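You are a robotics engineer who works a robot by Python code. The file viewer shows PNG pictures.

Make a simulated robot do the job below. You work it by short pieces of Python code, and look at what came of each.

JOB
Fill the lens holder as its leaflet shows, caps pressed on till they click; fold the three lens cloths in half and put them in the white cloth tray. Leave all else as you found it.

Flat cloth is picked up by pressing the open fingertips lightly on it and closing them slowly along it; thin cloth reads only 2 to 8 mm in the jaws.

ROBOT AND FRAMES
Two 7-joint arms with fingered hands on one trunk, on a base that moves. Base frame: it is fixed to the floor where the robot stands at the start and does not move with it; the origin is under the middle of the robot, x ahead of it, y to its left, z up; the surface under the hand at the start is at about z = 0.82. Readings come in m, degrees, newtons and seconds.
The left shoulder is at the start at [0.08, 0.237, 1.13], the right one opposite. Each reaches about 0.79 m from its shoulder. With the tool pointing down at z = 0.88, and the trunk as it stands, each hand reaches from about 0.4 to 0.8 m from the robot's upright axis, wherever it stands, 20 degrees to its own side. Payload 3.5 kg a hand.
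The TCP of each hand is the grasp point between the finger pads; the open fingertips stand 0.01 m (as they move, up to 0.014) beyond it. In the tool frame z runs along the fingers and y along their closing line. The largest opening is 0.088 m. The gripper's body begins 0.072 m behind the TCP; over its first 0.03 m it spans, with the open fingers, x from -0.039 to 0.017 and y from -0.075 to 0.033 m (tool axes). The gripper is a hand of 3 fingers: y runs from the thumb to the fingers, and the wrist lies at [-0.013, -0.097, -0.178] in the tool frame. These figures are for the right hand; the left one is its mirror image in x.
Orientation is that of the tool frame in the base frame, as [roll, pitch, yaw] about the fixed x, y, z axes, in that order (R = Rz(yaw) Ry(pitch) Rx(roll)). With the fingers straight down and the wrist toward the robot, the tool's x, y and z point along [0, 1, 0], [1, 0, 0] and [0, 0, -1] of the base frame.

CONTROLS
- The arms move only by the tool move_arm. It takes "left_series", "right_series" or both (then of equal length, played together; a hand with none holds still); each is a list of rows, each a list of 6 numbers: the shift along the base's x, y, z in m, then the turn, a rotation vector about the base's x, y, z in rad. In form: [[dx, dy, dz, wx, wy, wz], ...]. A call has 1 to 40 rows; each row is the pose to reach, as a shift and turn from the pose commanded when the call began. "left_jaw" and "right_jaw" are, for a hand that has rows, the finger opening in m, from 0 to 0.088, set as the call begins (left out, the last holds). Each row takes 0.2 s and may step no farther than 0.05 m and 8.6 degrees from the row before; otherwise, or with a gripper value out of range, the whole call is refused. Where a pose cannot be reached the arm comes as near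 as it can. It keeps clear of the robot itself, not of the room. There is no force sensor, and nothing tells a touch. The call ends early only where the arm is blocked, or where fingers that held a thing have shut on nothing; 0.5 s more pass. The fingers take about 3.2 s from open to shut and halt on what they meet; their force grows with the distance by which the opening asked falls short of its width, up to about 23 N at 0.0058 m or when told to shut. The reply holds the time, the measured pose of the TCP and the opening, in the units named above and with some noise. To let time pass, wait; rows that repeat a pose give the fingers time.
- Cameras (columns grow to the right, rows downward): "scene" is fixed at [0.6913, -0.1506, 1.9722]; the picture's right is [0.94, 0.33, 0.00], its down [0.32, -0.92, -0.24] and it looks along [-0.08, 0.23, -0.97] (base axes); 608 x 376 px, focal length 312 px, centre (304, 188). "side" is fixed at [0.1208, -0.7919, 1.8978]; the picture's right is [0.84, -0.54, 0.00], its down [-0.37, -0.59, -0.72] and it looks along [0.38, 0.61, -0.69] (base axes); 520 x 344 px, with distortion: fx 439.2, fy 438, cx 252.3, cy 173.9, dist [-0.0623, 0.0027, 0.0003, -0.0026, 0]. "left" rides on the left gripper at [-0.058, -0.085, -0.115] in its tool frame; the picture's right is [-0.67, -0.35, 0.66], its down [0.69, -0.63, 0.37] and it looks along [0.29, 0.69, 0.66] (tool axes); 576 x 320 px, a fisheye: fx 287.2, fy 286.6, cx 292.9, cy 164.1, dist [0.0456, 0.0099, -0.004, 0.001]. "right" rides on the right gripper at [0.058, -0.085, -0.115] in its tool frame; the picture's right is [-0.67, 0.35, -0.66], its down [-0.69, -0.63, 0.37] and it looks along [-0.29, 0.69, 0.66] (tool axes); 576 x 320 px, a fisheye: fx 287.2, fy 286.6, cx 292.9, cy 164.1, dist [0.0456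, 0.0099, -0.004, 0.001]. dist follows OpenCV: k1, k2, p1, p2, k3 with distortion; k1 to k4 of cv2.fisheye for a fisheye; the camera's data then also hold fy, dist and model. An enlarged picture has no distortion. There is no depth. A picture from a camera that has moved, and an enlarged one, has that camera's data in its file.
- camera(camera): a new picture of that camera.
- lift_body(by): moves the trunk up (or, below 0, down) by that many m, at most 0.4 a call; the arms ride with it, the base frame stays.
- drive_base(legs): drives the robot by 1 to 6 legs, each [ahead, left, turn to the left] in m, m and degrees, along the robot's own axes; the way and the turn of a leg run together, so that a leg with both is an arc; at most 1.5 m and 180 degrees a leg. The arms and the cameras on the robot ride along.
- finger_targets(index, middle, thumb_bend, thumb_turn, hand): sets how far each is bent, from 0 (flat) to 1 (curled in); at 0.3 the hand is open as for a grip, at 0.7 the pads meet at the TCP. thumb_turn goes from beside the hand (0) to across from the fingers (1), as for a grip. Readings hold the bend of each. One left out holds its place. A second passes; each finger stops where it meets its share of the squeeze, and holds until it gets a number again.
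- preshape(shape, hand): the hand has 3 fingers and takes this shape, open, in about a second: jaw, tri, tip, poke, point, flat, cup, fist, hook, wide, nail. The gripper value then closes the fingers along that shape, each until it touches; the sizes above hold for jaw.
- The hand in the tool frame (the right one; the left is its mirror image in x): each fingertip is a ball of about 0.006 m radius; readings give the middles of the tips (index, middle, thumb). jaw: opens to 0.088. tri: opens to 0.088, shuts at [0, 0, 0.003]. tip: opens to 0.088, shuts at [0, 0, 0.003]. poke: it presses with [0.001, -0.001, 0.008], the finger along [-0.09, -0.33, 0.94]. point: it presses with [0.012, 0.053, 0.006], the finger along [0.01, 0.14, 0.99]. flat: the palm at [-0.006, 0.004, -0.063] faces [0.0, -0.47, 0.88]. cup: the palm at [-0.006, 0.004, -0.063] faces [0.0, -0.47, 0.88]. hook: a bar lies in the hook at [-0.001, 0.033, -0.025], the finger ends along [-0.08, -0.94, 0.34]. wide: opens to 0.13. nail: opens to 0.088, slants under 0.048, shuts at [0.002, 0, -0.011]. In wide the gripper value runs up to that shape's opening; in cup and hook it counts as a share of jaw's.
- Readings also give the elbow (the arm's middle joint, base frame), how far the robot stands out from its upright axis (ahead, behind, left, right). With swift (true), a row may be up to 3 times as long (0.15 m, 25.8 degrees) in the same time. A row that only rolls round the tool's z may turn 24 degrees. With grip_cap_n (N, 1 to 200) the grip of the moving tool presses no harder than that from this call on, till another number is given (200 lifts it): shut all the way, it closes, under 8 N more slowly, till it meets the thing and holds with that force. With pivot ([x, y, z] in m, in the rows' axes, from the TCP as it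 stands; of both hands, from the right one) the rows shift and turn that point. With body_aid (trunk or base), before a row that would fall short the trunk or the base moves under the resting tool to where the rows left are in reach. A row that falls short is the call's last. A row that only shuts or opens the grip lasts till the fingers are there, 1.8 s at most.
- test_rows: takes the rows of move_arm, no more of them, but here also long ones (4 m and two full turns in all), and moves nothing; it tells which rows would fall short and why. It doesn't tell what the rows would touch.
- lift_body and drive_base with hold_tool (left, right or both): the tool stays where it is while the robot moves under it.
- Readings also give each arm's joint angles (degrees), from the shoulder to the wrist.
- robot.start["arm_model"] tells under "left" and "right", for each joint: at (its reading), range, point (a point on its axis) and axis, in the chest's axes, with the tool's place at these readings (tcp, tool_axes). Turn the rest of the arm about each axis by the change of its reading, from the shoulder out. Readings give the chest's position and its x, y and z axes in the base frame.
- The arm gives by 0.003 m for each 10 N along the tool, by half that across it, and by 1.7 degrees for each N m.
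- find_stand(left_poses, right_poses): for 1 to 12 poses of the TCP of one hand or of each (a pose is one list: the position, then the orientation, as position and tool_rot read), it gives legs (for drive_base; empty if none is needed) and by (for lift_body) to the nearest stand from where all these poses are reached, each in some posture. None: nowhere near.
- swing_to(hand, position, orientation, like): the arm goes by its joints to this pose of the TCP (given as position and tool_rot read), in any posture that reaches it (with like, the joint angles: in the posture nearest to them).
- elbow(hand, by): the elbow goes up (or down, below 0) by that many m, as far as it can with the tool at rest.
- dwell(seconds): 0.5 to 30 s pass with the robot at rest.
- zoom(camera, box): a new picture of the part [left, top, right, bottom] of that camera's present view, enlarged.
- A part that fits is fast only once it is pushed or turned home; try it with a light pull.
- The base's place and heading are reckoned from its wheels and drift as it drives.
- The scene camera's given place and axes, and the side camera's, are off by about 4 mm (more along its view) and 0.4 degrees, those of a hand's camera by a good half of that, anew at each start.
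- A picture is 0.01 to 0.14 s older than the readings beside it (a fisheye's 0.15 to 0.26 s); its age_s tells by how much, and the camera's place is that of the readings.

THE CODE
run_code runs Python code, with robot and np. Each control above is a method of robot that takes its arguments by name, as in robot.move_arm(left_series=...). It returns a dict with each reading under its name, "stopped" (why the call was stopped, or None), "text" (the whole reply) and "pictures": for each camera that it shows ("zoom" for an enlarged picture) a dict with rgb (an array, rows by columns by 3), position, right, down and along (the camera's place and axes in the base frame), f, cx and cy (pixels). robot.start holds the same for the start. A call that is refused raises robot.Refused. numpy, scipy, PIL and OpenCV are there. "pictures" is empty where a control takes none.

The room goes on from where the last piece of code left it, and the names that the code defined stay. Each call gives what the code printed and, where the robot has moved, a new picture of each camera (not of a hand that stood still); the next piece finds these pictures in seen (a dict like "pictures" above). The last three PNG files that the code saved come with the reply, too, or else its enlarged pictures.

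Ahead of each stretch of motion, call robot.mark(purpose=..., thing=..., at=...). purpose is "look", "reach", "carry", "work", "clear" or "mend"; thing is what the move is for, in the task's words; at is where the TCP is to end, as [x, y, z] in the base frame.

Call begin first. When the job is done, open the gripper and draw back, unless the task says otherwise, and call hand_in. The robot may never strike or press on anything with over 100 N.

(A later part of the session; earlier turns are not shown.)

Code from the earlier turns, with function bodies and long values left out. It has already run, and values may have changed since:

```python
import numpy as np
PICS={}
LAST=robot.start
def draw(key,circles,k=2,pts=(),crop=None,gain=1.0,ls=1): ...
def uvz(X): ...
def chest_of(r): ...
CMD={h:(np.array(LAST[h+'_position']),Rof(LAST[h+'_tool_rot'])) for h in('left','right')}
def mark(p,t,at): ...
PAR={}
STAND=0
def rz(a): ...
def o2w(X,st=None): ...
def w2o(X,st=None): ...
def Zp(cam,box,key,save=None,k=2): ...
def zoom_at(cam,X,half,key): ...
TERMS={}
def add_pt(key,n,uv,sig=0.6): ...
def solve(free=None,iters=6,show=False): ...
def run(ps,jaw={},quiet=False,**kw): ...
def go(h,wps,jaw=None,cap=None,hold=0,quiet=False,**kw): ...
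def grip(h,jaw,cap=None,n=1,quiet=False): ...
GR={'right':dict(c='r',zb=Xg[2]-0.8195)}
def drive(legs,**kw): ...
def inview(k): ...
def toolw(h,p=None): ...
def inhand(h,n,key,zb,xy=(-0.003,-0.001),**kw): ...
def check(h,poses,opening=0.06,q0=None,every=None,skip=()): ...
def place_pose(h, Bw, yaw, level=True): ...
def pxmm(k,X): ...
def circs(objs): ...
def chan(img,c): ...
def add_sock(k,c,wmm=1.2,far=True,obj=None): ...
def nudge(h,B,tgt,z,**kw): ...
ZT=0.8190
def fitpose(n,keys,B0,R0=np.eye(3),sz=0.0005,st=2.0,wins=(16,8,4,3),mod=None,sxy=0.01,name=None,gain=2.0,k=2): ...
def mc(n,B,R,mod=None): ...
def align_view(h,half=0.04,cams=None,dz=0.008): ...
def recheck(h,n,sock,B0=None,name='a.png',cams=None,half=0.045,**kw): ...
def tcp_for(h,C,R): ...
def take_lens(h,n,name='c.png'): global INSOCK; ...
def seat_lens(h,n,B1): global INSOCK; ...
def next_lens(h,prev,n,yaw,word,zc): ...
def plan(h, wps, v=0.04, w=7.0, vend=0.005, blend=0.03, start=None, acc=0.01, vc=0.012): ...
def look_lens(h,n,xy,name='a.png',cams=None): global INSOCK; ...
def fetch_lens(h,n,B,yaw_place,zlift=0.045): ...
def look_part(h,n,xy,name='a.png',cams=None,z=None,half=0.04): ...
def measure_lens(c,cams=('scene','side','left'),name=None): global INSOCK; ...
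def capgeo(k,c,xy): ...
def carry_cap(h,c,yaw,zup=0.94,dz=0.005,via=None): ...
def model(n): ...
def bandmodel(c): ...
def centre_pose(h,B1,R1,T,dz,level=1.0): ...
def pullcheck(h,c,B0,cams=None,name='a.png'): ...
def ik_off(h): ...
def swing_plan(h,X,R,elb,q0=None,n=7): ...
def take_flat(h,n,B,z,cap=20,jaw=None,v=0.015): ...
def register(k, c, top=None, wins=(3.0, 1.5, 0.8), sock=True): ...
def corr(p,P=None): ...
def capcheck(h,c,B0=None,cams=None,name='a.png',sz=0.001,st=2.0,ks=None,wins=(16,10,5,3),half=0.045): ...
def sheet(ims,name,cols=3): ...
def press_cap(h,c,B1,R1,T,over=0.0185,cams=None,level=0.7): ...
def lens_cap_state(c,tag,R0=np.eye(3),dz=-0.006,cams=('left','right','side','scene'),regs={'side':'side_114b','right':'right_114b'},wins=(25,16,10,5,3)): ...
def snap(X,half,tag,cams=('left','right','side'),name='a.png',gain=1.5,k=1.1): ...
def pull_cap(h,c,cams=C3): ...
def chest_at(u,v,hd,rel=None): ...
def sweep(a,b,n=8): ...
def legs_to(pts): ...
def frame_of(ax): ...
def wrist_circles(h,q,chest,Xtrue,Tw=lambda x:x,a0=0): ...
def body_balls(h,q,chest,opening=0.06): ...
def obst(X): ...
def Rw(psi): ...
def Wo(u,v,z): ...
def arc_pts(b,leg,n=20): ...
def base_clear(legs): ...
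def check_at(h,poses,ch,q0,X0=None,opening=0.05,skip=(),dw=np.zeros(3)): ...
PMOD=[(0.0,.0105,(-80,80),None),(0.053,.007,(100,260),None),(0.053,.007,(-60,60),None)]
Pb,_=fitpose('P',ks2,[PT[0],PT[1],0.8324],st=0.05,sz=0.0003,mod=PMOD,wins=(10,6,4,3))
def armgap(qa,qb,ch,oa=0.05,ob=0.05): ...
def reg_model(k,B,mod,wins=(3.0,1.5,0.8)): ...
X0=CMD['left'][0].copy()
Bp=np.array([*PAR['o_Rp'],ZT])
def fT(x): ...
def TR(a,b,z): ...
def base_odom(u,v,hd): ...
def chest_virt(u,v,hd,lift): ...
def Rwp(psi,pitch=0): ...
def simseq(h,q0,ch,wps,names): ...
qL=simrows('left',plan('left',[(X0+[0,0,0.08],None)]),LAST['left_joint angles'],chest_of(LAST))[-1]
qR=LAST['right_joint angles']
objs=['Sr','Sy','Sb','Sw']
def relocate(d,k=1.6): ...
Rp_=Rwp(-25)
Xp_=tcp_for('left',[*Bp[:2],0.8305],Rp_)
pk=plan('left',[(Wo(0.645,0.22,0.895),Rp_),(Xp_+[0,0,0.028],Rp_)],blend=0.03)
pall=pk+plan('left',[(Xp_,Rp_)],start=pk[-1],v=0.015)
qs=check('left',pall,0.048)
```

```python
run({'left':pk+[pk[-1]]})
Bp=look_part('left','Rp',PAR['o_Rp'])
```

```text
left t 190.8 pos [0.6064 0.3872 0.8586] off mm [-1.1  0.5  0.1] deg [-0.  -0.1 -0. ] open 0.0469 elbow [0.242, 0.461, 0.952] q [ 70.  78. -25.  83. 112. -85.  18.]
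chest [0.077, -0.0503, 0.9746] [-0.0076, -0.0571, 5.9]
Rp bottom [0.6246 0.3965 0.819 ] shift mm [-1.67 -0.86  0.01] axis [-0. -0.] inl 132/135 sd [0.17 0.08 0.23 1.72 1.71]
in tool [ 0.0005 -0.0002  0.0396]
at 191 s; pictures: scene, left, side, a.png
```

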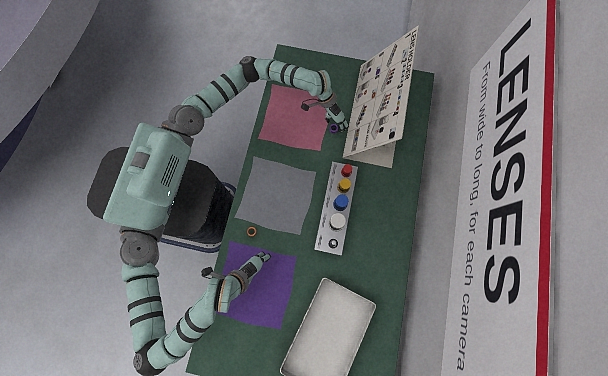

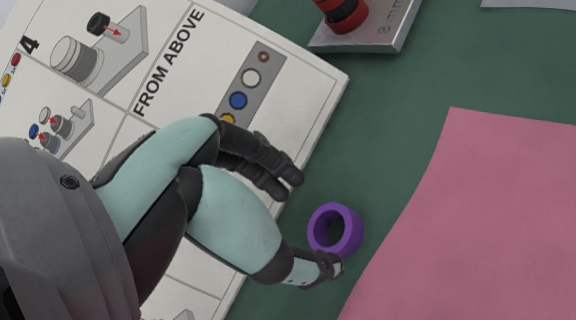

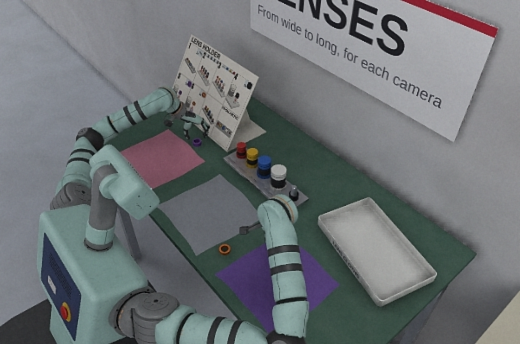

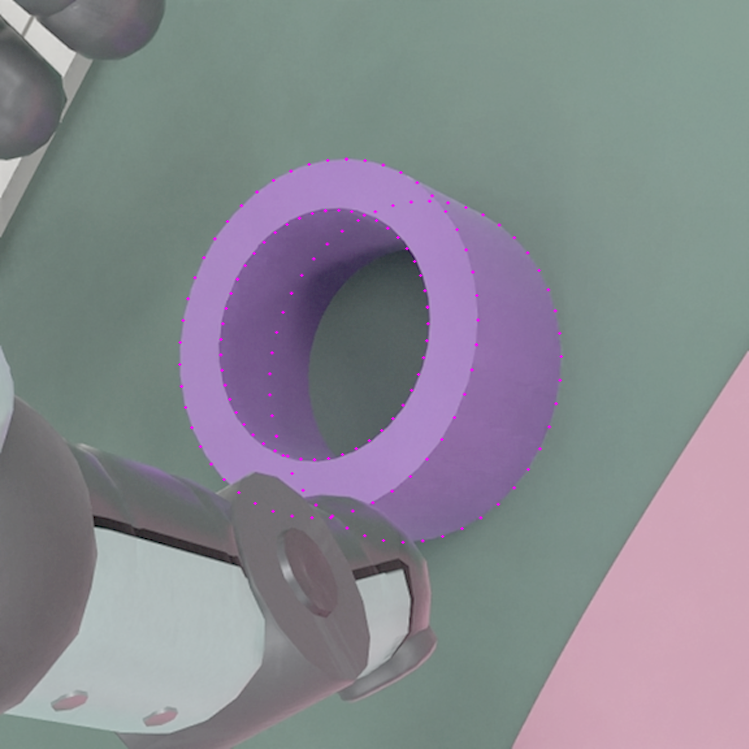

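```python
take_flat('left','Rp',Bp,0.8305,cap=12,jaw=0.048)
X0=CMD['left'][0].copy()
LCOR=np.array([0.0024,-0.0016,0])   # correction found with the black ring
Xh,Rh=place_pose('left',np.array([Pb[0],Pb[1],0.890])+LCOR*0.6,-15,level=False)
pp=plan('left',[(X0+[-0.005,0,0.04],None),(Wo(0.67,0.02,0.925),Rh),([Xh[0],Xh[1],0.925],Rh),(Xh,Rh)],vend=0.004,blend=0.02)
pall=pp+plan('left',[(Xh-[0,0,0.037],None)],start=pp[-1],v=0.02)
qs=check('left',pall,0.04,skip=('post',))
print(min(armgap(q,LAST['right_joint angles'],chest_of(LAST)) for q in qs)); print(np.round(qs[::3]))
print([np.round(uvz(o2w(p[0])),3) for p in pp])
```

```text
left t 192.1 pos [0.606  0.3854 0.8308] off mm [-0.8  0.1  0.4] deg [-0.  -0.1 -0. ] open 0.0469 elbow [0.237, 0.462, 0.939] q [ 66.  77. -25.  84. 109. -81.  17.]
chest [0.077, -0.0503, 0.9747] [-0.0076, -0.0571, 5.9]
left t 193.5 pos [0.6058 0.3855 0.8313] off mm [-1.   0.2  0.9] deg [-0.  -0.1 -0. ] open 0.0227 elbow [0.238, 0.462, 0.94] q [ 66.  77. -25.  84. 109. -81.  17.]
chest [0.0767, -0.0503, 0.9747] [-0.0076, -0.0571, 5.9]
[[-0.005, 0.0159, 0.004], [0.0096, 0.016, 0.0029], [0.0002, -0.0233, 0.0034]]
Rp bottom [0.6231 0.3971 0.819 ] shift mm [-1.4   1.39 -0.25] axis [-0.006 -0.015] inl 100/112 sd [0.35 0.13 0.34 9.25 8.67]
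in tool [ 2.3898 -1.7578 12.3446] [-0.016   0.0007 -0.9999]
left 28 rows; end q [113.  16. -54.  40.  82. -83.  50.] elbow [0.4131 0.1479 0.9907] {'wall': (0.248, 'finger', 21), 'table': (0.069, 'palm', 0), 'leaflet': (0.028, 'finger', 0), 'Lr': (0.035, 'finger', 8), 'Ly': (0.031, 'finger', 9), 'Lb': (0.032, 'finger', 11), 'Lw': (0.008, 'finger', 14)}
   every row is in reach
(0.086, 'cam', 'finger')
[[  68.   78.  -25.   84.  110.  -83.   18.]
 [  73.   78.  -27.   86.  112.  -87.   24.]
 [  80.   74.  -32.   92.  107.  -91.   38.]
 [  93.   62.  -41.   95.  102.  -98.   58.]
 [ 104.   49.  -48.   89.   98. -102.   69.]
 [ 110.   35.  -50.   70.   92.  -99.   64.]
 [ 116.   23.  -51.   49.   88.  -93.   56.]
 [ 119.   15.  -51.   34.   85.  -86.   47.]
 [ 116.   15.  -52.   37.   84.  -85.   49.]
 [ 113.   16.  -54.   40.   82.  -83.   50.]]
[array([0.667, 0.315, 0.845]), array([0.665, 0.314, 0.859]), array([0.664, 0.307, 0.869]), array([0.664, 0.294, 0.874]), array([0.665, 0.276, 0.878]), array([0.665, 0.252, 0.882]), array([0.666, 0.222, 0.888]), array([0.666, 0.187, 0.894]), array([0.667, 0.149, 0.901]), array([0.668, 0.112, 0.908]), array([0.669, 0.077, 0.914]), array([0.669, 0.044, 0.921]), array([0.674, 0.014, 0.925]), array([ 0.687, -0.011,  0.925]), array([ 0.7  , -0.034,  0.925]), array([ 0.712, -0.055,  0.925]), array([ 0.722, -0.073,  0.925]), array([ 0.731, -0.09 ,  0.925]), array([ 0.739, -0.104,  0.925]), array([ 0.746, -0.117,  0.925]), array([ 0.752, -0.127,  0.923]), array([ 0.754, -0.131,  0.915]), array([ 0.754, -0.131,  0.907]), array([ 0.754, -0.131,  0.902])]
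at 194 s; pictures: scene, left, side, a.png
```

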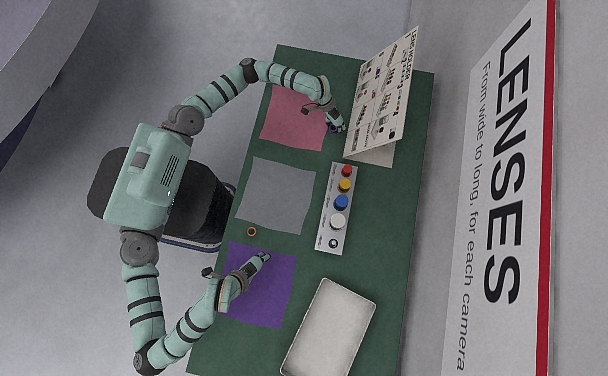

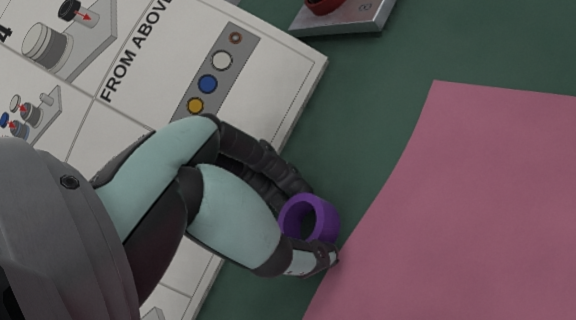

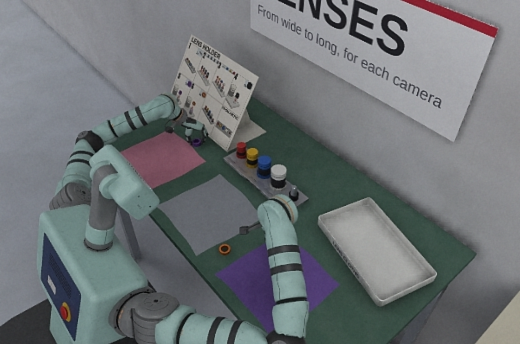

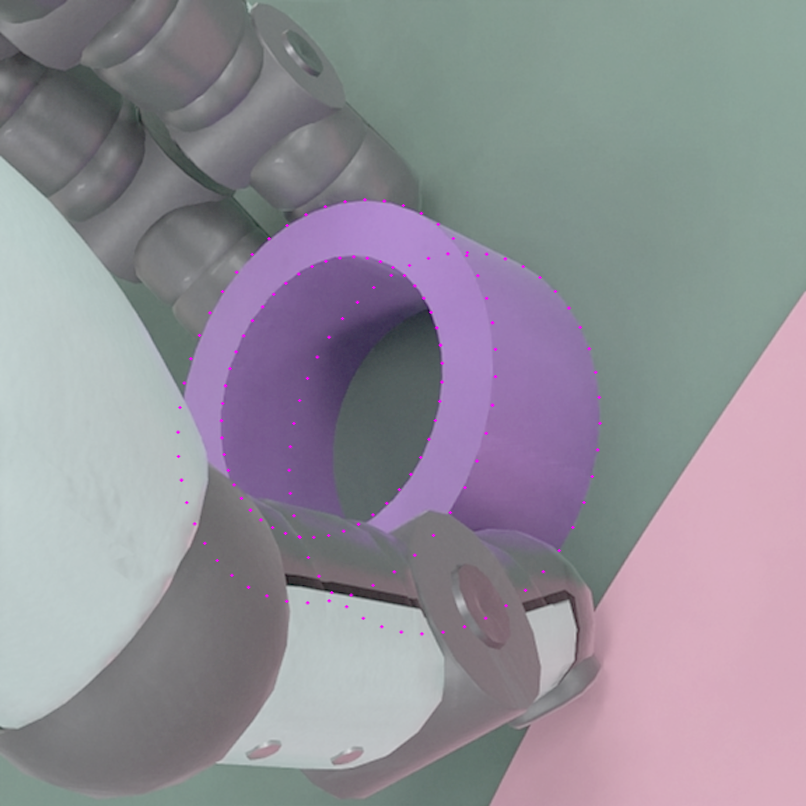

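```python
pp=plan('left',[(X0+[-0.005,0,0.04],None),(Wo(0.655,-0.085,0.925),Rh),([Xh[0],Xh[1],0.925],Rh),(Xh,Rh)],vend=0.004,blend=0.03)
qs=check('left',pp,0.04,skip=('post',)); g=min(armgap(q,LAST['right_joint angles'],chest_of(LAST)) for q in qs); print(g)
assert g[0]>0.015
mark('carry','purple ring',Xh-[0,0,0.037])
run({'left':pp+[pp[-1]]*2}); print(LAST['left_fingertips'])
ks=snap(Pb+[0,0,0.04],0.05,'r%s'%LAST['time'],['left','side','scene'])
X,R=toolw('left'); B=X+R@GR['left']['b']; print((B-Pb)*1000)
sheet([draw(k,mc('P',Pb,np.eye(3),PMOD)+mc('Rk',Pb,np.eye(3))+mc('Rp',B,np.eye(3)),gain=1.8,k=1.1) for k in ks],'a.png',3)
```

```text
left 26 rows; end q [118.  15. -52.  36.  85. -85.  48.] elbow [0.41   0.1375 1.0139] {'wall': (0.248, 'finger', 23), 'table': (0.07, 'palm', 0), 'leaflet': (0.028, 'finger', 0), 'Lr': (0.037, 'finger', 7), 'Ly': (0.032, 'finger', 9), 'Lb': (0.031, 'finger', 11), 'Lw': (0.032, 'finger', 13)}
   every row is in reach
(0.079, 'cam', 'finger')
left t 199.9 pos [ 0.7369 -0.047   0.9019] off mm [-0.6  1.5 -0.4] deg [-0.  -0.1  0.1] open 0.0224 elbow [0.411, 0.147, 1.01] q [117.  16. -52.  39.  84. -86.  50.]
chest [0.0779, -0.0516, 0.9744] [-0.0076, -0.0571, 5.9]
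[[-0.005, 0.0159, 0.004], [0.0093, 0.0163, 0.003], [0.0002, -0.0233, 0.0034]]
[ 0.8066  0.5363 57.4676]
at 200 s; pictures: scene, left, side, a.png
```

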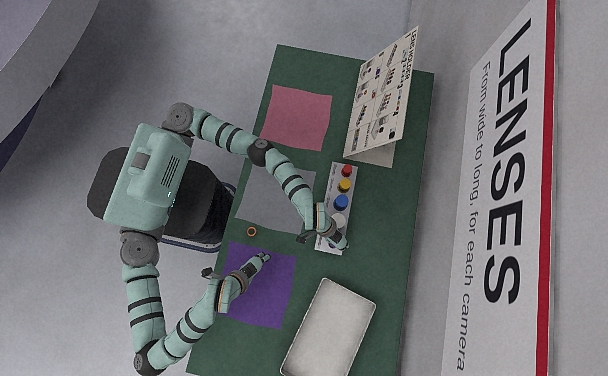

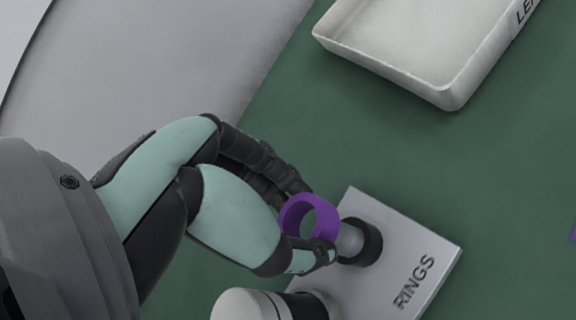

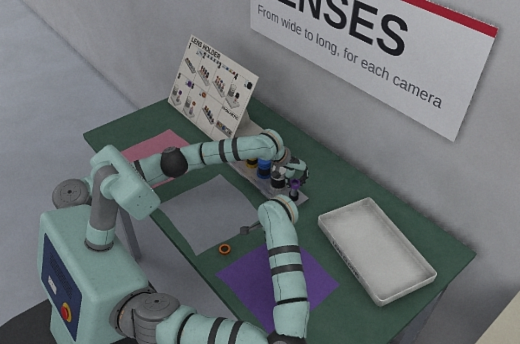

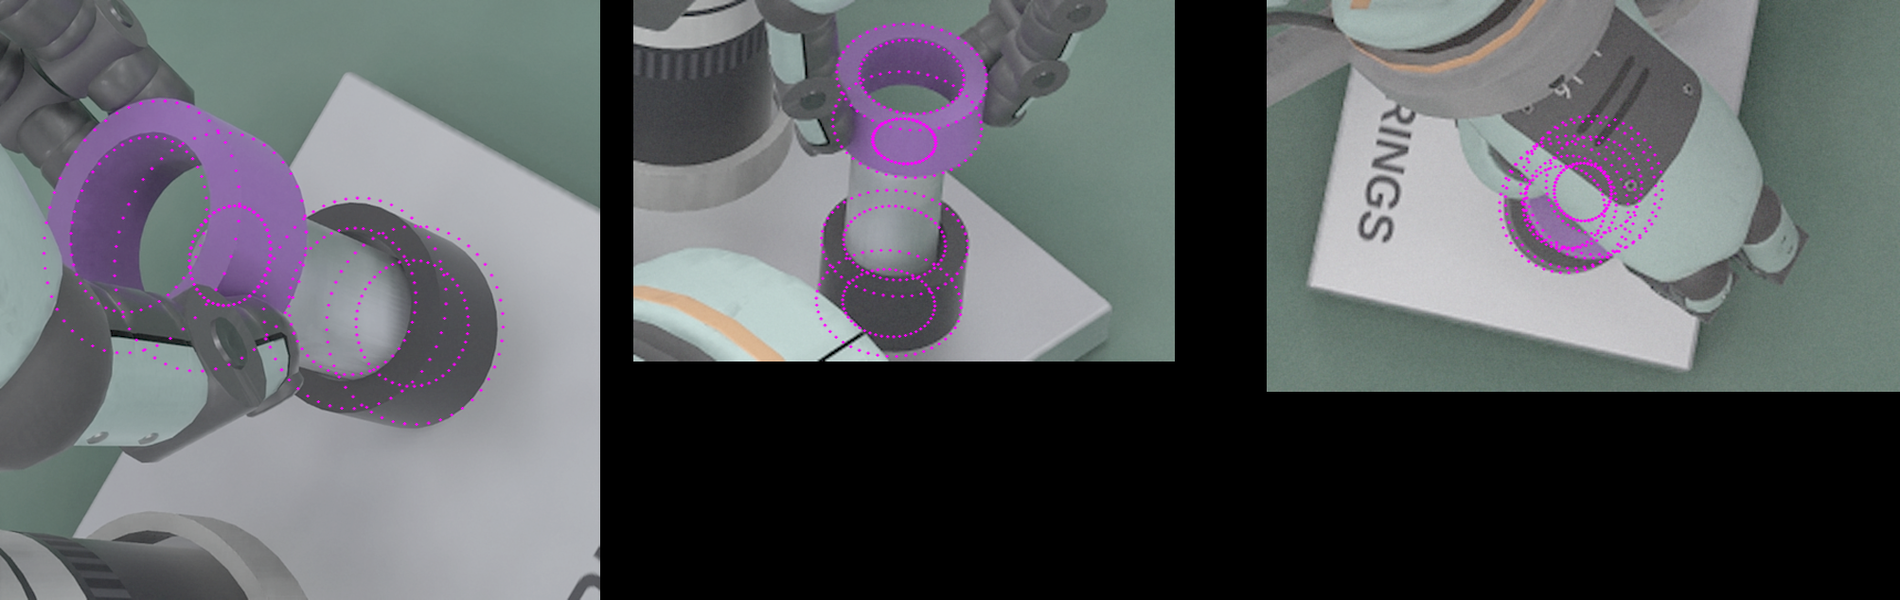

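```python
B1=B.copy(); R1=np.eye(3); Pt=Pb+[0,0.0003,0]
Xa,Ra=centre_pose('left',B1,R1,Pt,0.054,0); Xb,_=centre_pose('left',B1,R1,Pt,0.0207,0)
go('left',[(Xa,Ra),(Xb,Ra)],v=0.010,vend=0.003,blend=0.001,vc=0.005,hold=1); print(LAST['left_fingertips'])
ks=snap(Pb+[0,0,0.03],0.05,'r%s'%LAST['time'],['left','side'])
sheet([draw(k,mc('Rp',Pb+[0,0,0.02],np.eye(3)),gain=1.8,k=1.4) for k in ks],'a.png',2)
```

```text
left t 201.4 pos [ 0.7354 -0.0483  0.8658] off mm [-1.3  0.4  0.2] deg [-0.  -0.1  0.1] open 0.0224 elbow [0.413, 0.157, 0.986] q [112.  17. -53.  44.  81. -84.  52.]
chest [0.0779, -0.0519, 0.9744] [-0.0076, -0.0571, 5.9]
[[-0.005, 0.0159, 0.004], [0.0093, 0.0163, 0.003], [0.0002, -0.0233, 0.0034]]
at 201 s; pictures: scene, left, side, a.png
```

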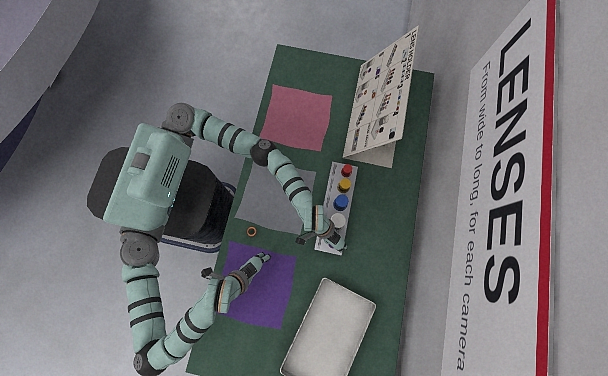

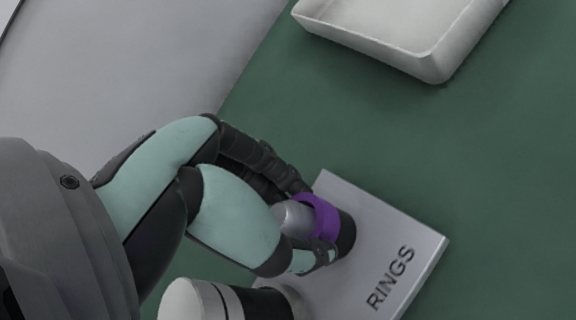

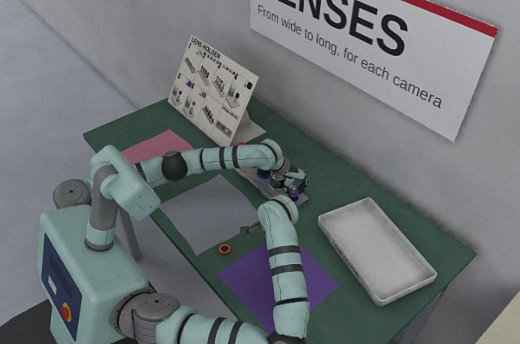

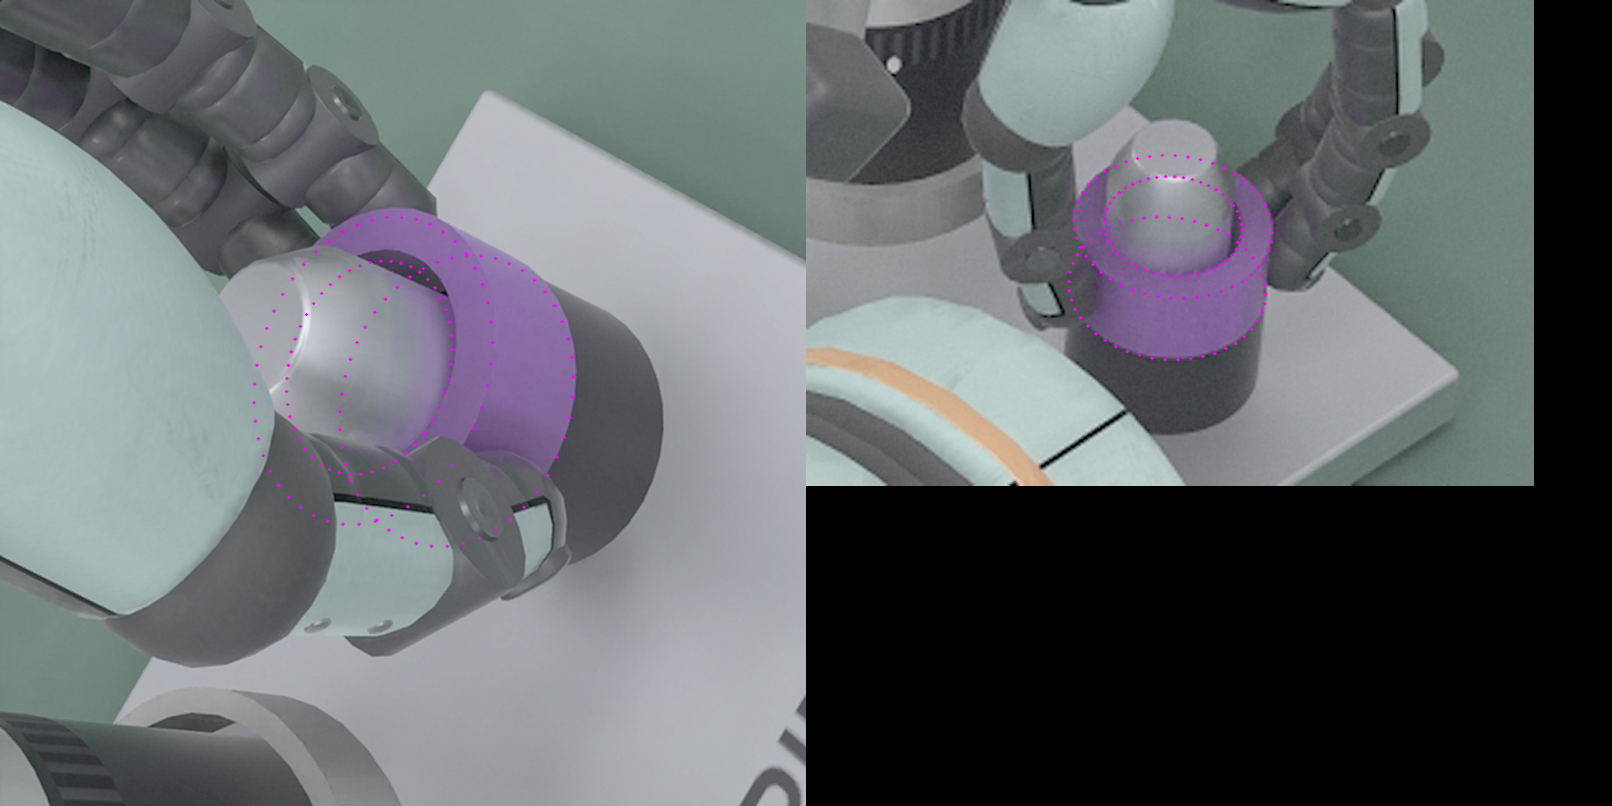

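```python
X0=CMD['left'][0].copy()
mark('clear','purple ring',X0+[0,0,0.05])
grip('left',0.047)
Bo=np.array([*PAR['o_Ro'],ZT])
Ro_=Rwp(-20); Xo=tcp_for('left',[*Bo[:2],0.8295],Ro_)
pk=plan('left',[(X0+[0,0,0.045],None),(Wo(0.68,-0.125,0.91),None),(Xo+[0,0,0.03],Ro_)],blend=0.02)
pall=pk+plan('left',[(Xo,Ro_)],start=pk[-1],v=0.015)
qs=check('left',pall,0.048,skip=('post',)); print(np.round(qs[::4])); print(min(armgap(q,LAST['right_joint angles'],chest_of(LAST)) for q in qs))
Rr_=Rwp(30); Xr=tcp_for('right',[*Bo[:2],0.8295],Rr_)
pr=plan('right',[(Xr+[0,0,0.03],Rr_)],blend=0.02); pall=pr+plan('right',[(Xr,Rr_)],start=pr[-1],v=0.015)
qs=check('right',pall,0.048); print(np.round(qs[::3]))
```

```text
left t 202.7 pos [ 0.7354 -0.0482  0.8659] off mm [-1.3  0.5  0.3] deg [-0.  -0.1  0.1] open 0.0486 elbow [0.413, 0.157, 0.986] q [112.  17. -53.  44.  81. -84.  52.]
chest [0.0779, -0.0519, 0.9744] [-0.0076, -0.0571, 5.9]
left 23 rows; end q [ 112.   30.  -70.  121.   97. -117.  132.] elbow [0.4146 0.2175 0.9968] {'wall': (0.248, 'finger', 0), 'table': (0.053, 'palm', 22), 'leaflet': (0.262, 'upper', 8), 'Lr': (0.22, 'fore', 0), 'Ly': (0.166, 'flange', 0), 'Lb': (0.104, 'palm', 0), 'Lw': (0.037, 'thumb', 0)}
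   every row is in reach
[[ 114.   16.  -52.   41.   82.  -85.   51.]
 [ 114.   22.  -52.   55.   86.  -94.   62.]
 [ 109.   31.  -56.   90.   93. -107.   91.]
 [ 111.   33.  -62.  109.   98. -114.  114.]
 [ 115.   32.  -66.  118.  101. -117.  128.]
 [ 114.   30.  -69.  121.   99. -117.  132.]]
(0.041, 'cam', 'finger')
right 15 rows; end q [ 99.  67. -61. 143.  92. -95. 101.] elbow [ 0.4145 -0.4435  0.9957] {'wall': (0.496, 'finger', 0), 'table': (0.053, 'palm', 14), 'leaflet': (0.394, 'finger', 13), 'post': (0.218, 'finger', 2), 'Lr': (0.351, 'finger', 10), 'Ly': (0.306, 'finger', 10), 'Lb': (0.266, 'finger', 6), 'Lw': (0.227, 'finger', 3)}
   every row is in reach
[[ 95.  85. -39. 118. 132. -88.  34.]
 [ 97.  82. -45. 131. 116. -85.  59.]
 [101.  75. -52. 139. 105. -89.  82.]
 [103.  69. -58. 142. 100. -95.  97.]
 [101.  67. -60. 143.  95. -96. 101.]]
at 203 s; pictures: scene, left, side
```

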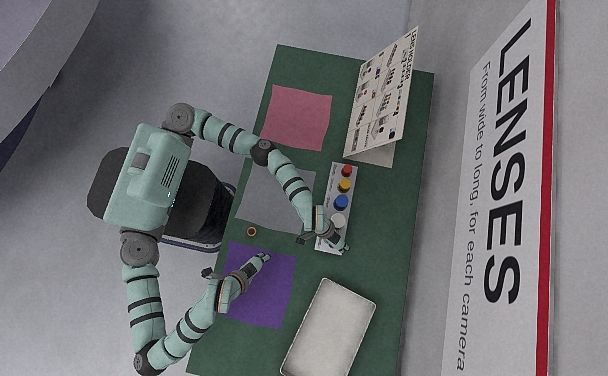

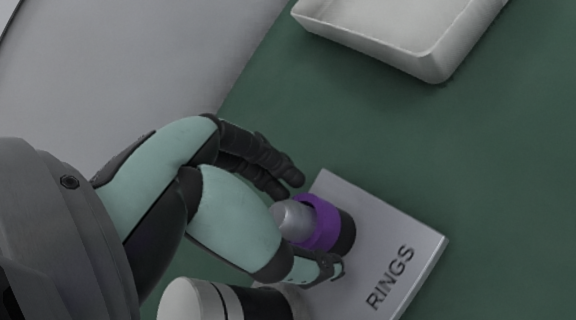

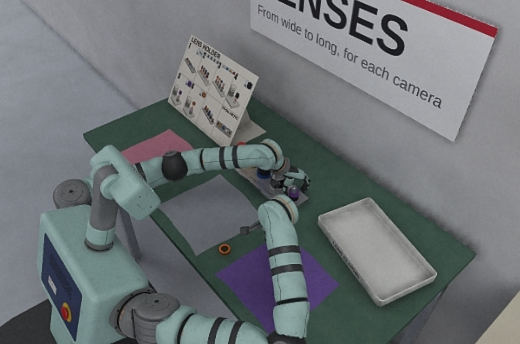

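```python
XPOST=X0.copy(); RPOST=CMD['left'][1].copy(); BPOST=XPOST+RPOST@GR['left']['b']
mark('reach','orange ring',Xo)
run({'left':pk+[pk[-1]]})
Bo=look_part('left','Ro',PAR['o_Ro'])
```

```text
left t 207.4 pos [ 0.4406 -0.0954  0.8599] off mm [-1.   0.5  0.4] deg [-0.2 -0.  -0.2] open 0.0486 elbow [0.41, 0.221, 1.022] q [ 117.   32.  -68.  120.  102. -116.  131.]
chest [0.0775, -0.0518, 0.9739] [-0.0076, -0.0571, 5.9]
Ro bottom [ 0.4711 -0.09    0.8191] shift mm [ 1.33 -1.66  0.06] axis [-0. -0.] inl 132/138 sd [0.17 0.08 0.24 1.73 1.72]
in tool [0.0006 0.0027 0.0408]
at 207 s; pictures: scene, left, side, a.png
```

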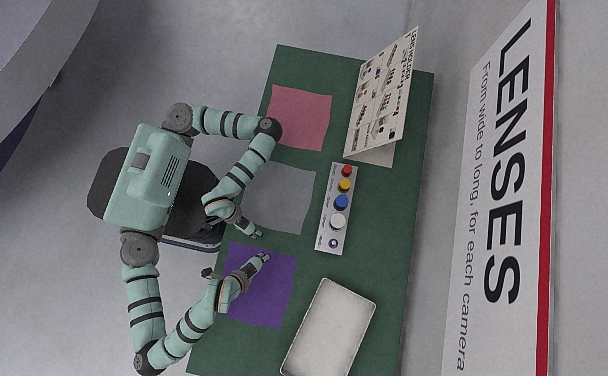

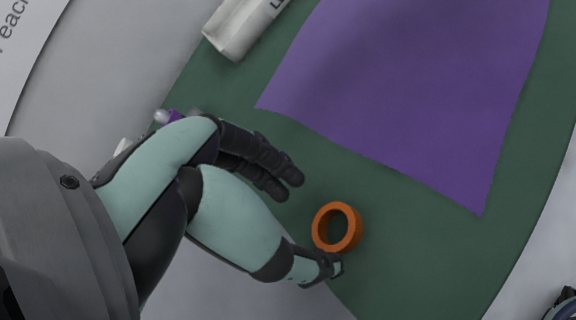

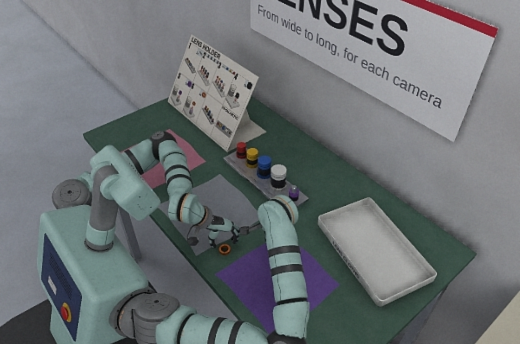

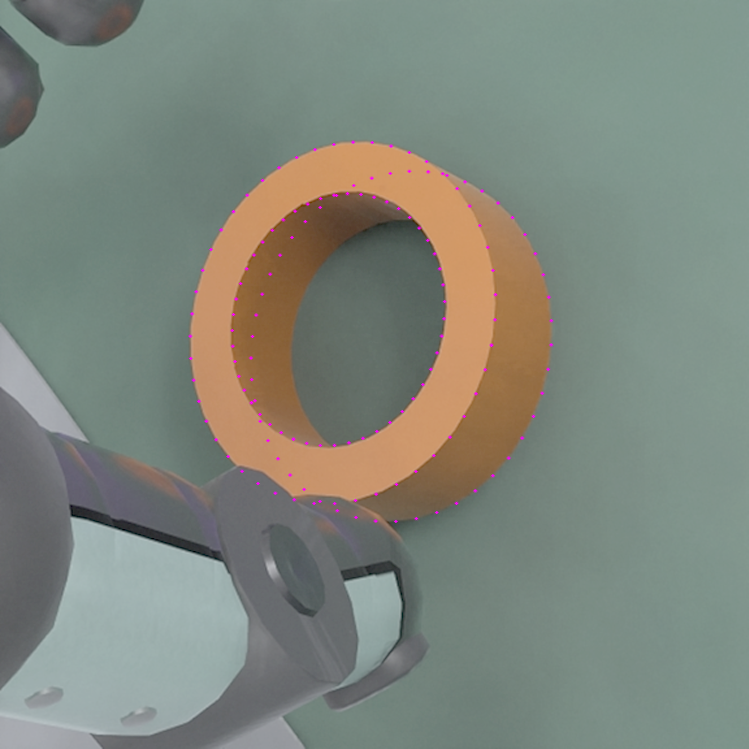

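```python
take_flat('left','Ro',Bo,0.8293,cap=12,jaw=0.047)
```

```text
left t 208.5 pos [ 0.4426 -0.0982  0.8304] off mm [-1.2 -0.   1.5] deg [-0.2 -0.1 -0.2] open 0.0486 elbow [0.412, 0.219, 1.0] q [ 113.   30.  -70.  120.   96. -115.  131.]
chest [0.0775, -0.0517, 0.9739] [-0.0076, -0.0571, 5.9]
left t 210.4 pos [ 0.4427 -0.0984  0.8306] off mm [-1.1 -0.2  1.7] deg [-0.2 -0.1 -0.2] open 0.0231 elbow [0.412, 0.219, 1.0] q [ 113.   30.  -70.  120.   96. -115.  131.]
chest [0.0775, -0.0519, 0.9739] [-0.0076, -0.0571, 5.9]
[[-0.0049, 0.0165, 0.0046], [0.0094, 0.0163, 0.0028], [0.0, -0.0221, 0.0029]]
Ro bottom [ 0.47   -0.0896  0.819 ] shift mm [-0.86  1.71 -0.15] axis [ 0.017 -0.006] inl 91/102 sd [ 0.37  0.15  0.39 10.67  9.96]
in tool [ 2.9724 -1.2232 11.5429] [-0.0057  0.0215 -0.9998]
at 210 s; pictures: scene, left, side, a.png
```

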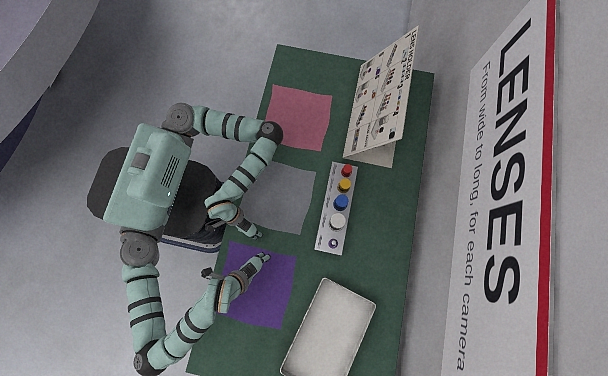

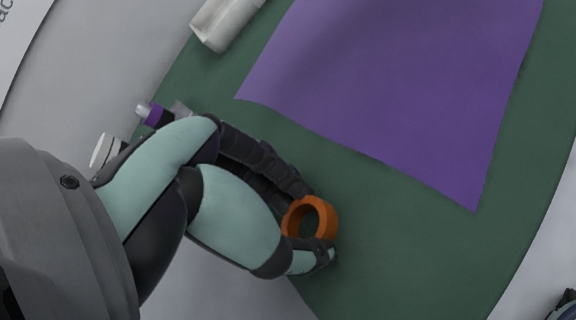

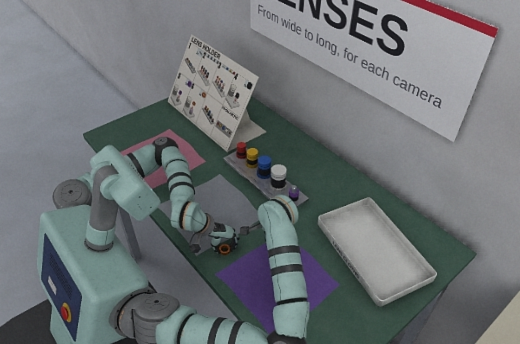

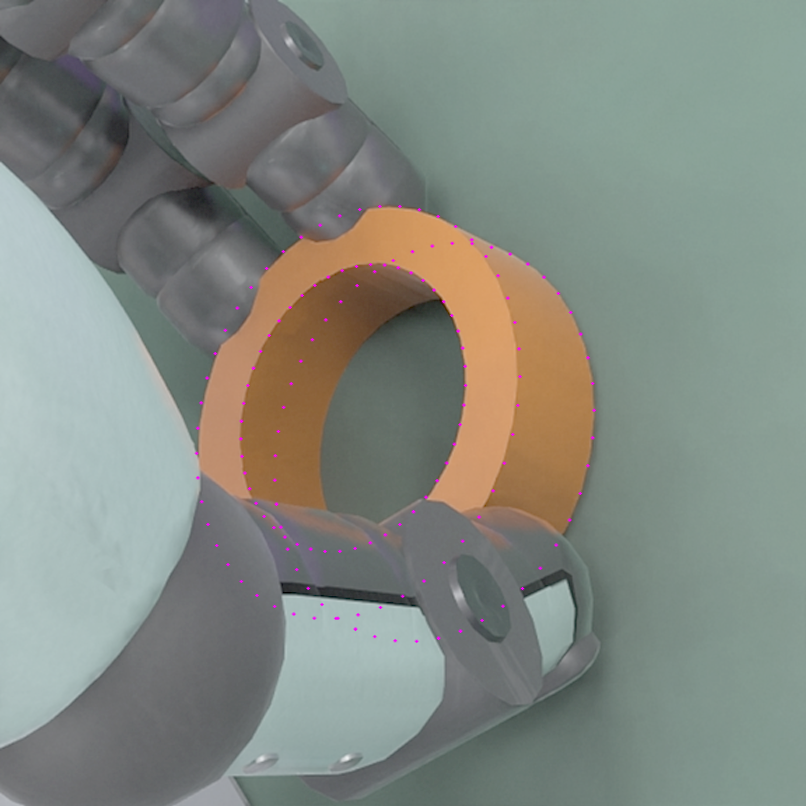

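```python
X0=CMD['left'][0].copy()
mark('carry','orange ring',XPOST+[0,0,0.015])
go('left',[(X0+[0.002,0,0.025],None)],v=0.010,vend=0.008,hold=1); print(LAST['left_fingertips'])
X,R=toolw('left'); k='g_%s'%LAST['time']; zoom_at('left',X-[0,0,0.005],0.038,k); g=GR['left']
inhand('left','Ro',k,g['b'][2],xy=(-g['b'][0],g['b'][1]),name='a.png',k=1.4,st=4,sz=0.001)
```

```text
left t 211.4 pos [ 0.4448 -0.0978  0.8549] off mm [-1.   0.4  1. ] deg [-0.2 -0.  -0.2] open 0.0238 elbow [0.411, 0.22, 1.015] q [ 115.   31.  -68.  120.  100. -116.  130.]
chest [0.0773, -0.0519, 0.9744] [-0.0076, -0.0571, 5.9]
[[-0.0061, 0.015, 0.0023], [0.0094, 0.0163, 0.0028], [0.0, -0.0229, 0.0031]]
Ro bottom [ 0.4718 -0.0891  0.843 ] shift mm [-0.23 -0.13 -0.37] axis [0.014 0.024] inl 90/99 sd [ 0.53  0.18  0.57 11.86 12.18]
in tool [ 2.7972 -1.4152 11.9129] [ 0.0235  0.0099 -0.9997]
at 211 s; pictures: scene, left, side, a.png
```

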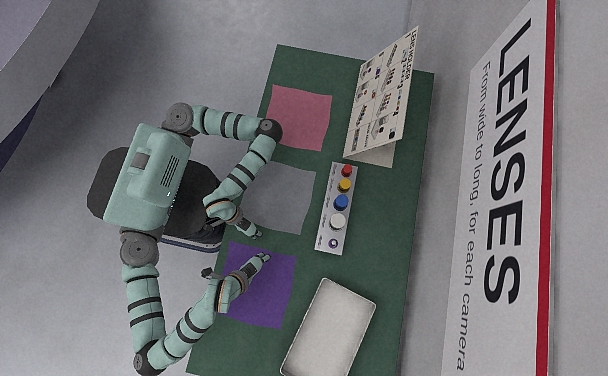

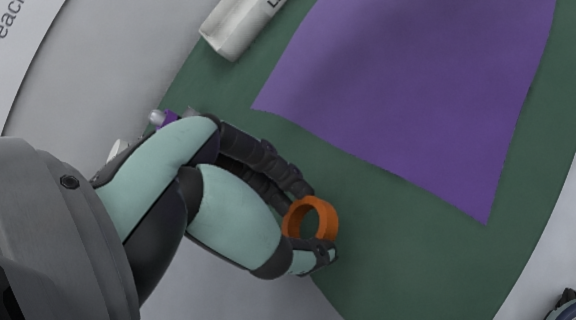

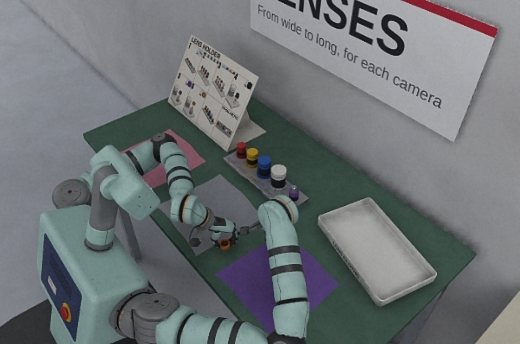

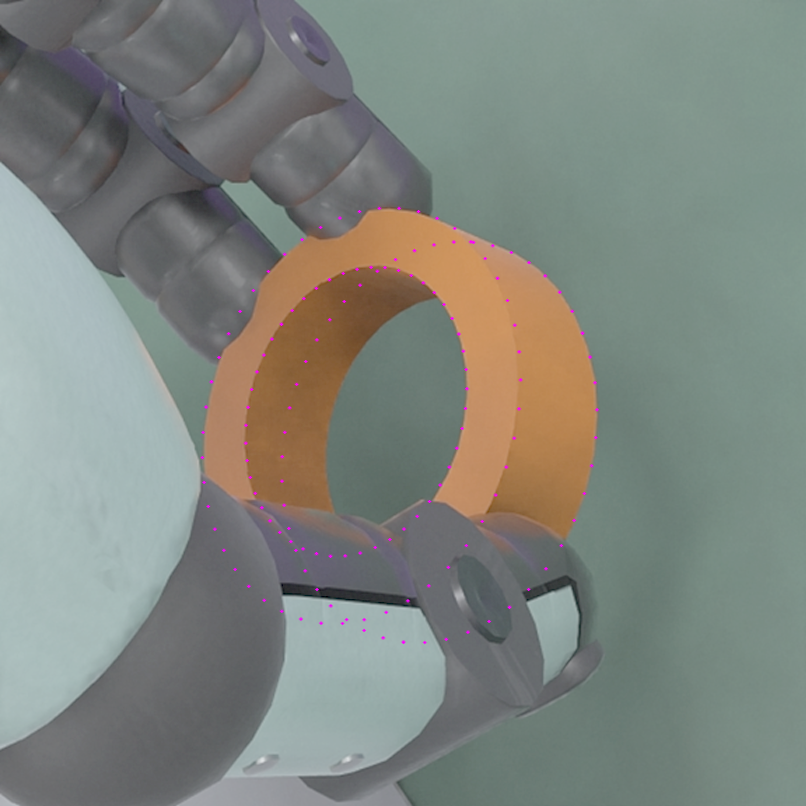

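```python
Bt=BPOST+np.array([-0.0003,0.0004,0]); Bt[2]=0.890
Xh=Bt-RPOST@GR['left']['b']
pp=plan('left',[(Wo(0.66,-0.131,0.92),RPOST),([Xh[0],Xh[1],0.922],RPOST),(Xh,RPOST)],vend=0.004,blend=0.02)
qs=check('left',pp,0.04,skip=('post',)); g=min(armgap(q,LAST['right_joint angles'],chest_of(LAST)) for q in qs); print(g)
assert g[0]>0.015
run({'left':pp+[pp[-1]]*2}); print(LAST['left_fingertips'])
ks=snap(Pb+[0,0,0.04],0.05,'r%s'%LAST['time'],['left','side'])
X,R=toolw('left'); B=X+R@GR['left']['b']; print((B-Pb)*1000)
sheet([draw(k,mc('P',Pb,np.eye(3),PMOD)+mc('Rp',Pb+[0,0,0.02],np.eye(3))+mc('Ro',B,np.eye(3)),gain=1.8,k=1.5) for k in ks],'a.png',2)
```

```text
left 16 rows; end q [117.  16. -51.  39.  84. -87.  50.] elbow [0.4121 0.1425 1.0088] {'wall': (0.25, 'finger', 13), 'table': (0.081, 'palm', 0), 'leaflet': (0.266, 'upper', 4), 'Lr': (0.232, 'fore', 15), 'Ly': (0.178, 'palm', 15), 'Lb': (0.115, 'thumb', 15), 'Lw': (0.04, 'thumb', 15)}
   every row is in reach
(0.041, 'cam', 'finger')
left t 215.7 pos [ 0.7354 -0.0483  0.9019] off mm [-0.6  0.3 -0. ] deg [-0.  -0.   0.2] open 0.0227 elbow [0.411, 0.147, 1.009] q [116.  16. -51.  40.  83. -87.  51.]
chest [0.0776, -0.0519, 0.975] [-0.0076, -0.0571, 5.9]
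[[-0.0049, 0.0154, 0.0039], [0.0088, 0.0159, 0.0031], [-0.0007, -0.0231, 0.003]]
[-0.2641 -0.4749 57.9022]
at 216 s; pictures: scene, left, side, a.png
```

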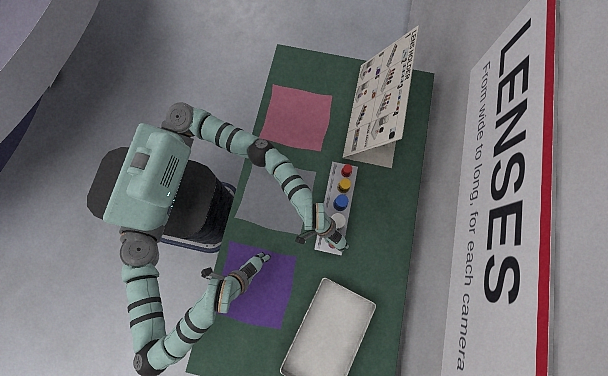

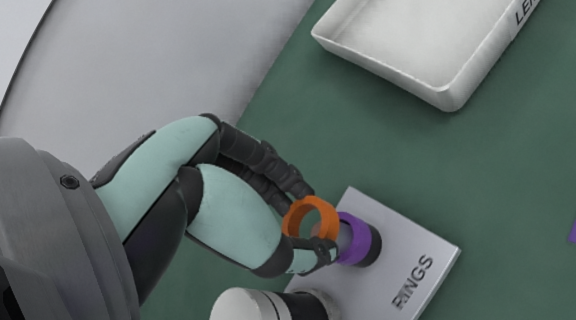

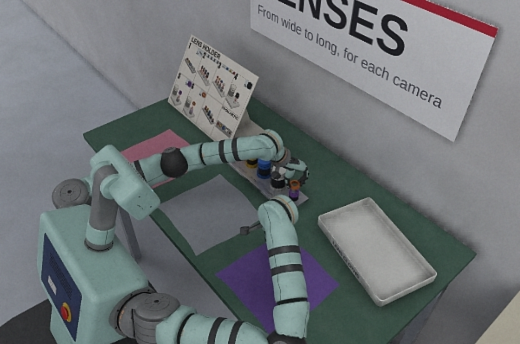

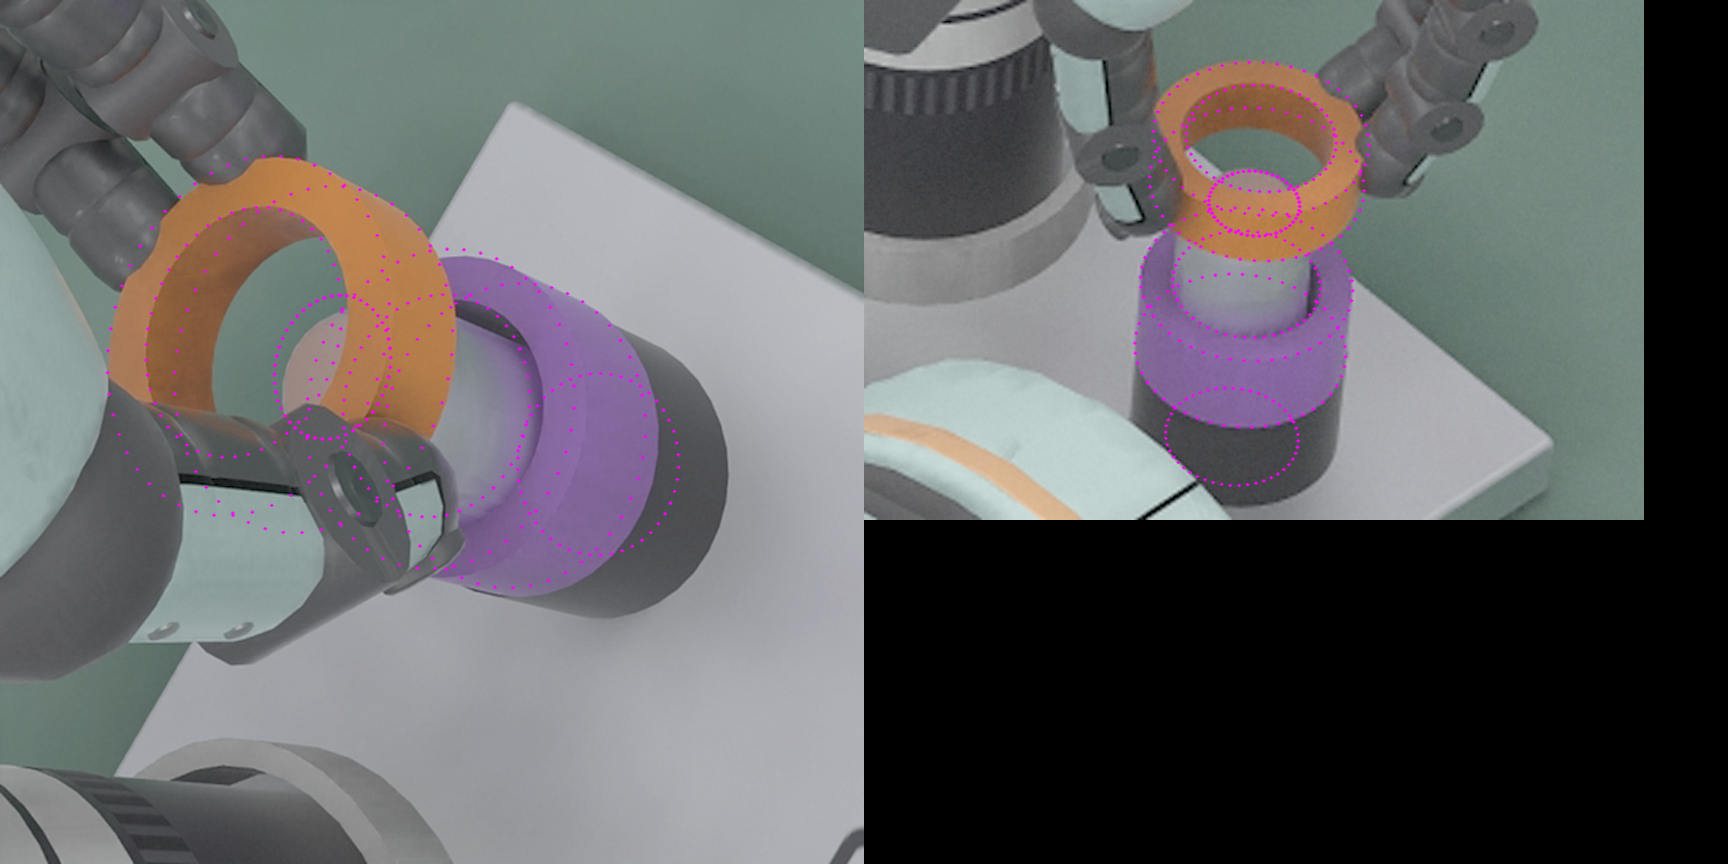

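```python
Pt=Pb+[-0.0007,0.0005,0]
Xa,Ra=centre_pose('left',B,np.eye(3),Pt,0.054,0); Xb,_=centre_pose('left',B,np.eye(3),Pt,0.0355,0)
go('left',[(Xa,Ra),(Xb,Ra)],v=0.007,vend=0.003,blend=0.001,vc=0.005,hold=1); print(LAST['left_fingertips'])
ks=snap(Pb+[0,0,0.035],0.05,'r%s'%LAST['time'],['left','side'])
sheet([draw(k,mc('Ro',Pb+[0,0,0.035],np.eye(3)),gain=1.8,k=1.4) for k in ks],'a.png',2)
```

```text
left t 216.8 pos [ 0.7346 -0.0478  0.88  ] off mm [-1.  -0.1  0.5] deg [ 0.1 -0.   0.1] open 0.0227 elbow [0.412, 0.154, 0.994] q [114.  17. -52.  43.  82. -86.  52.]
chest [0.0777, -0.0519, 0.975] [-0.0076, -0.0571, 5.9]
[[-0.0049, 0.0154, 0.0039], [0.0088, 0.0159, 0.0031], [-0.0007, -0.0231, 0.003]]
at 217 s; pictures: scene, left, side, a.png
```

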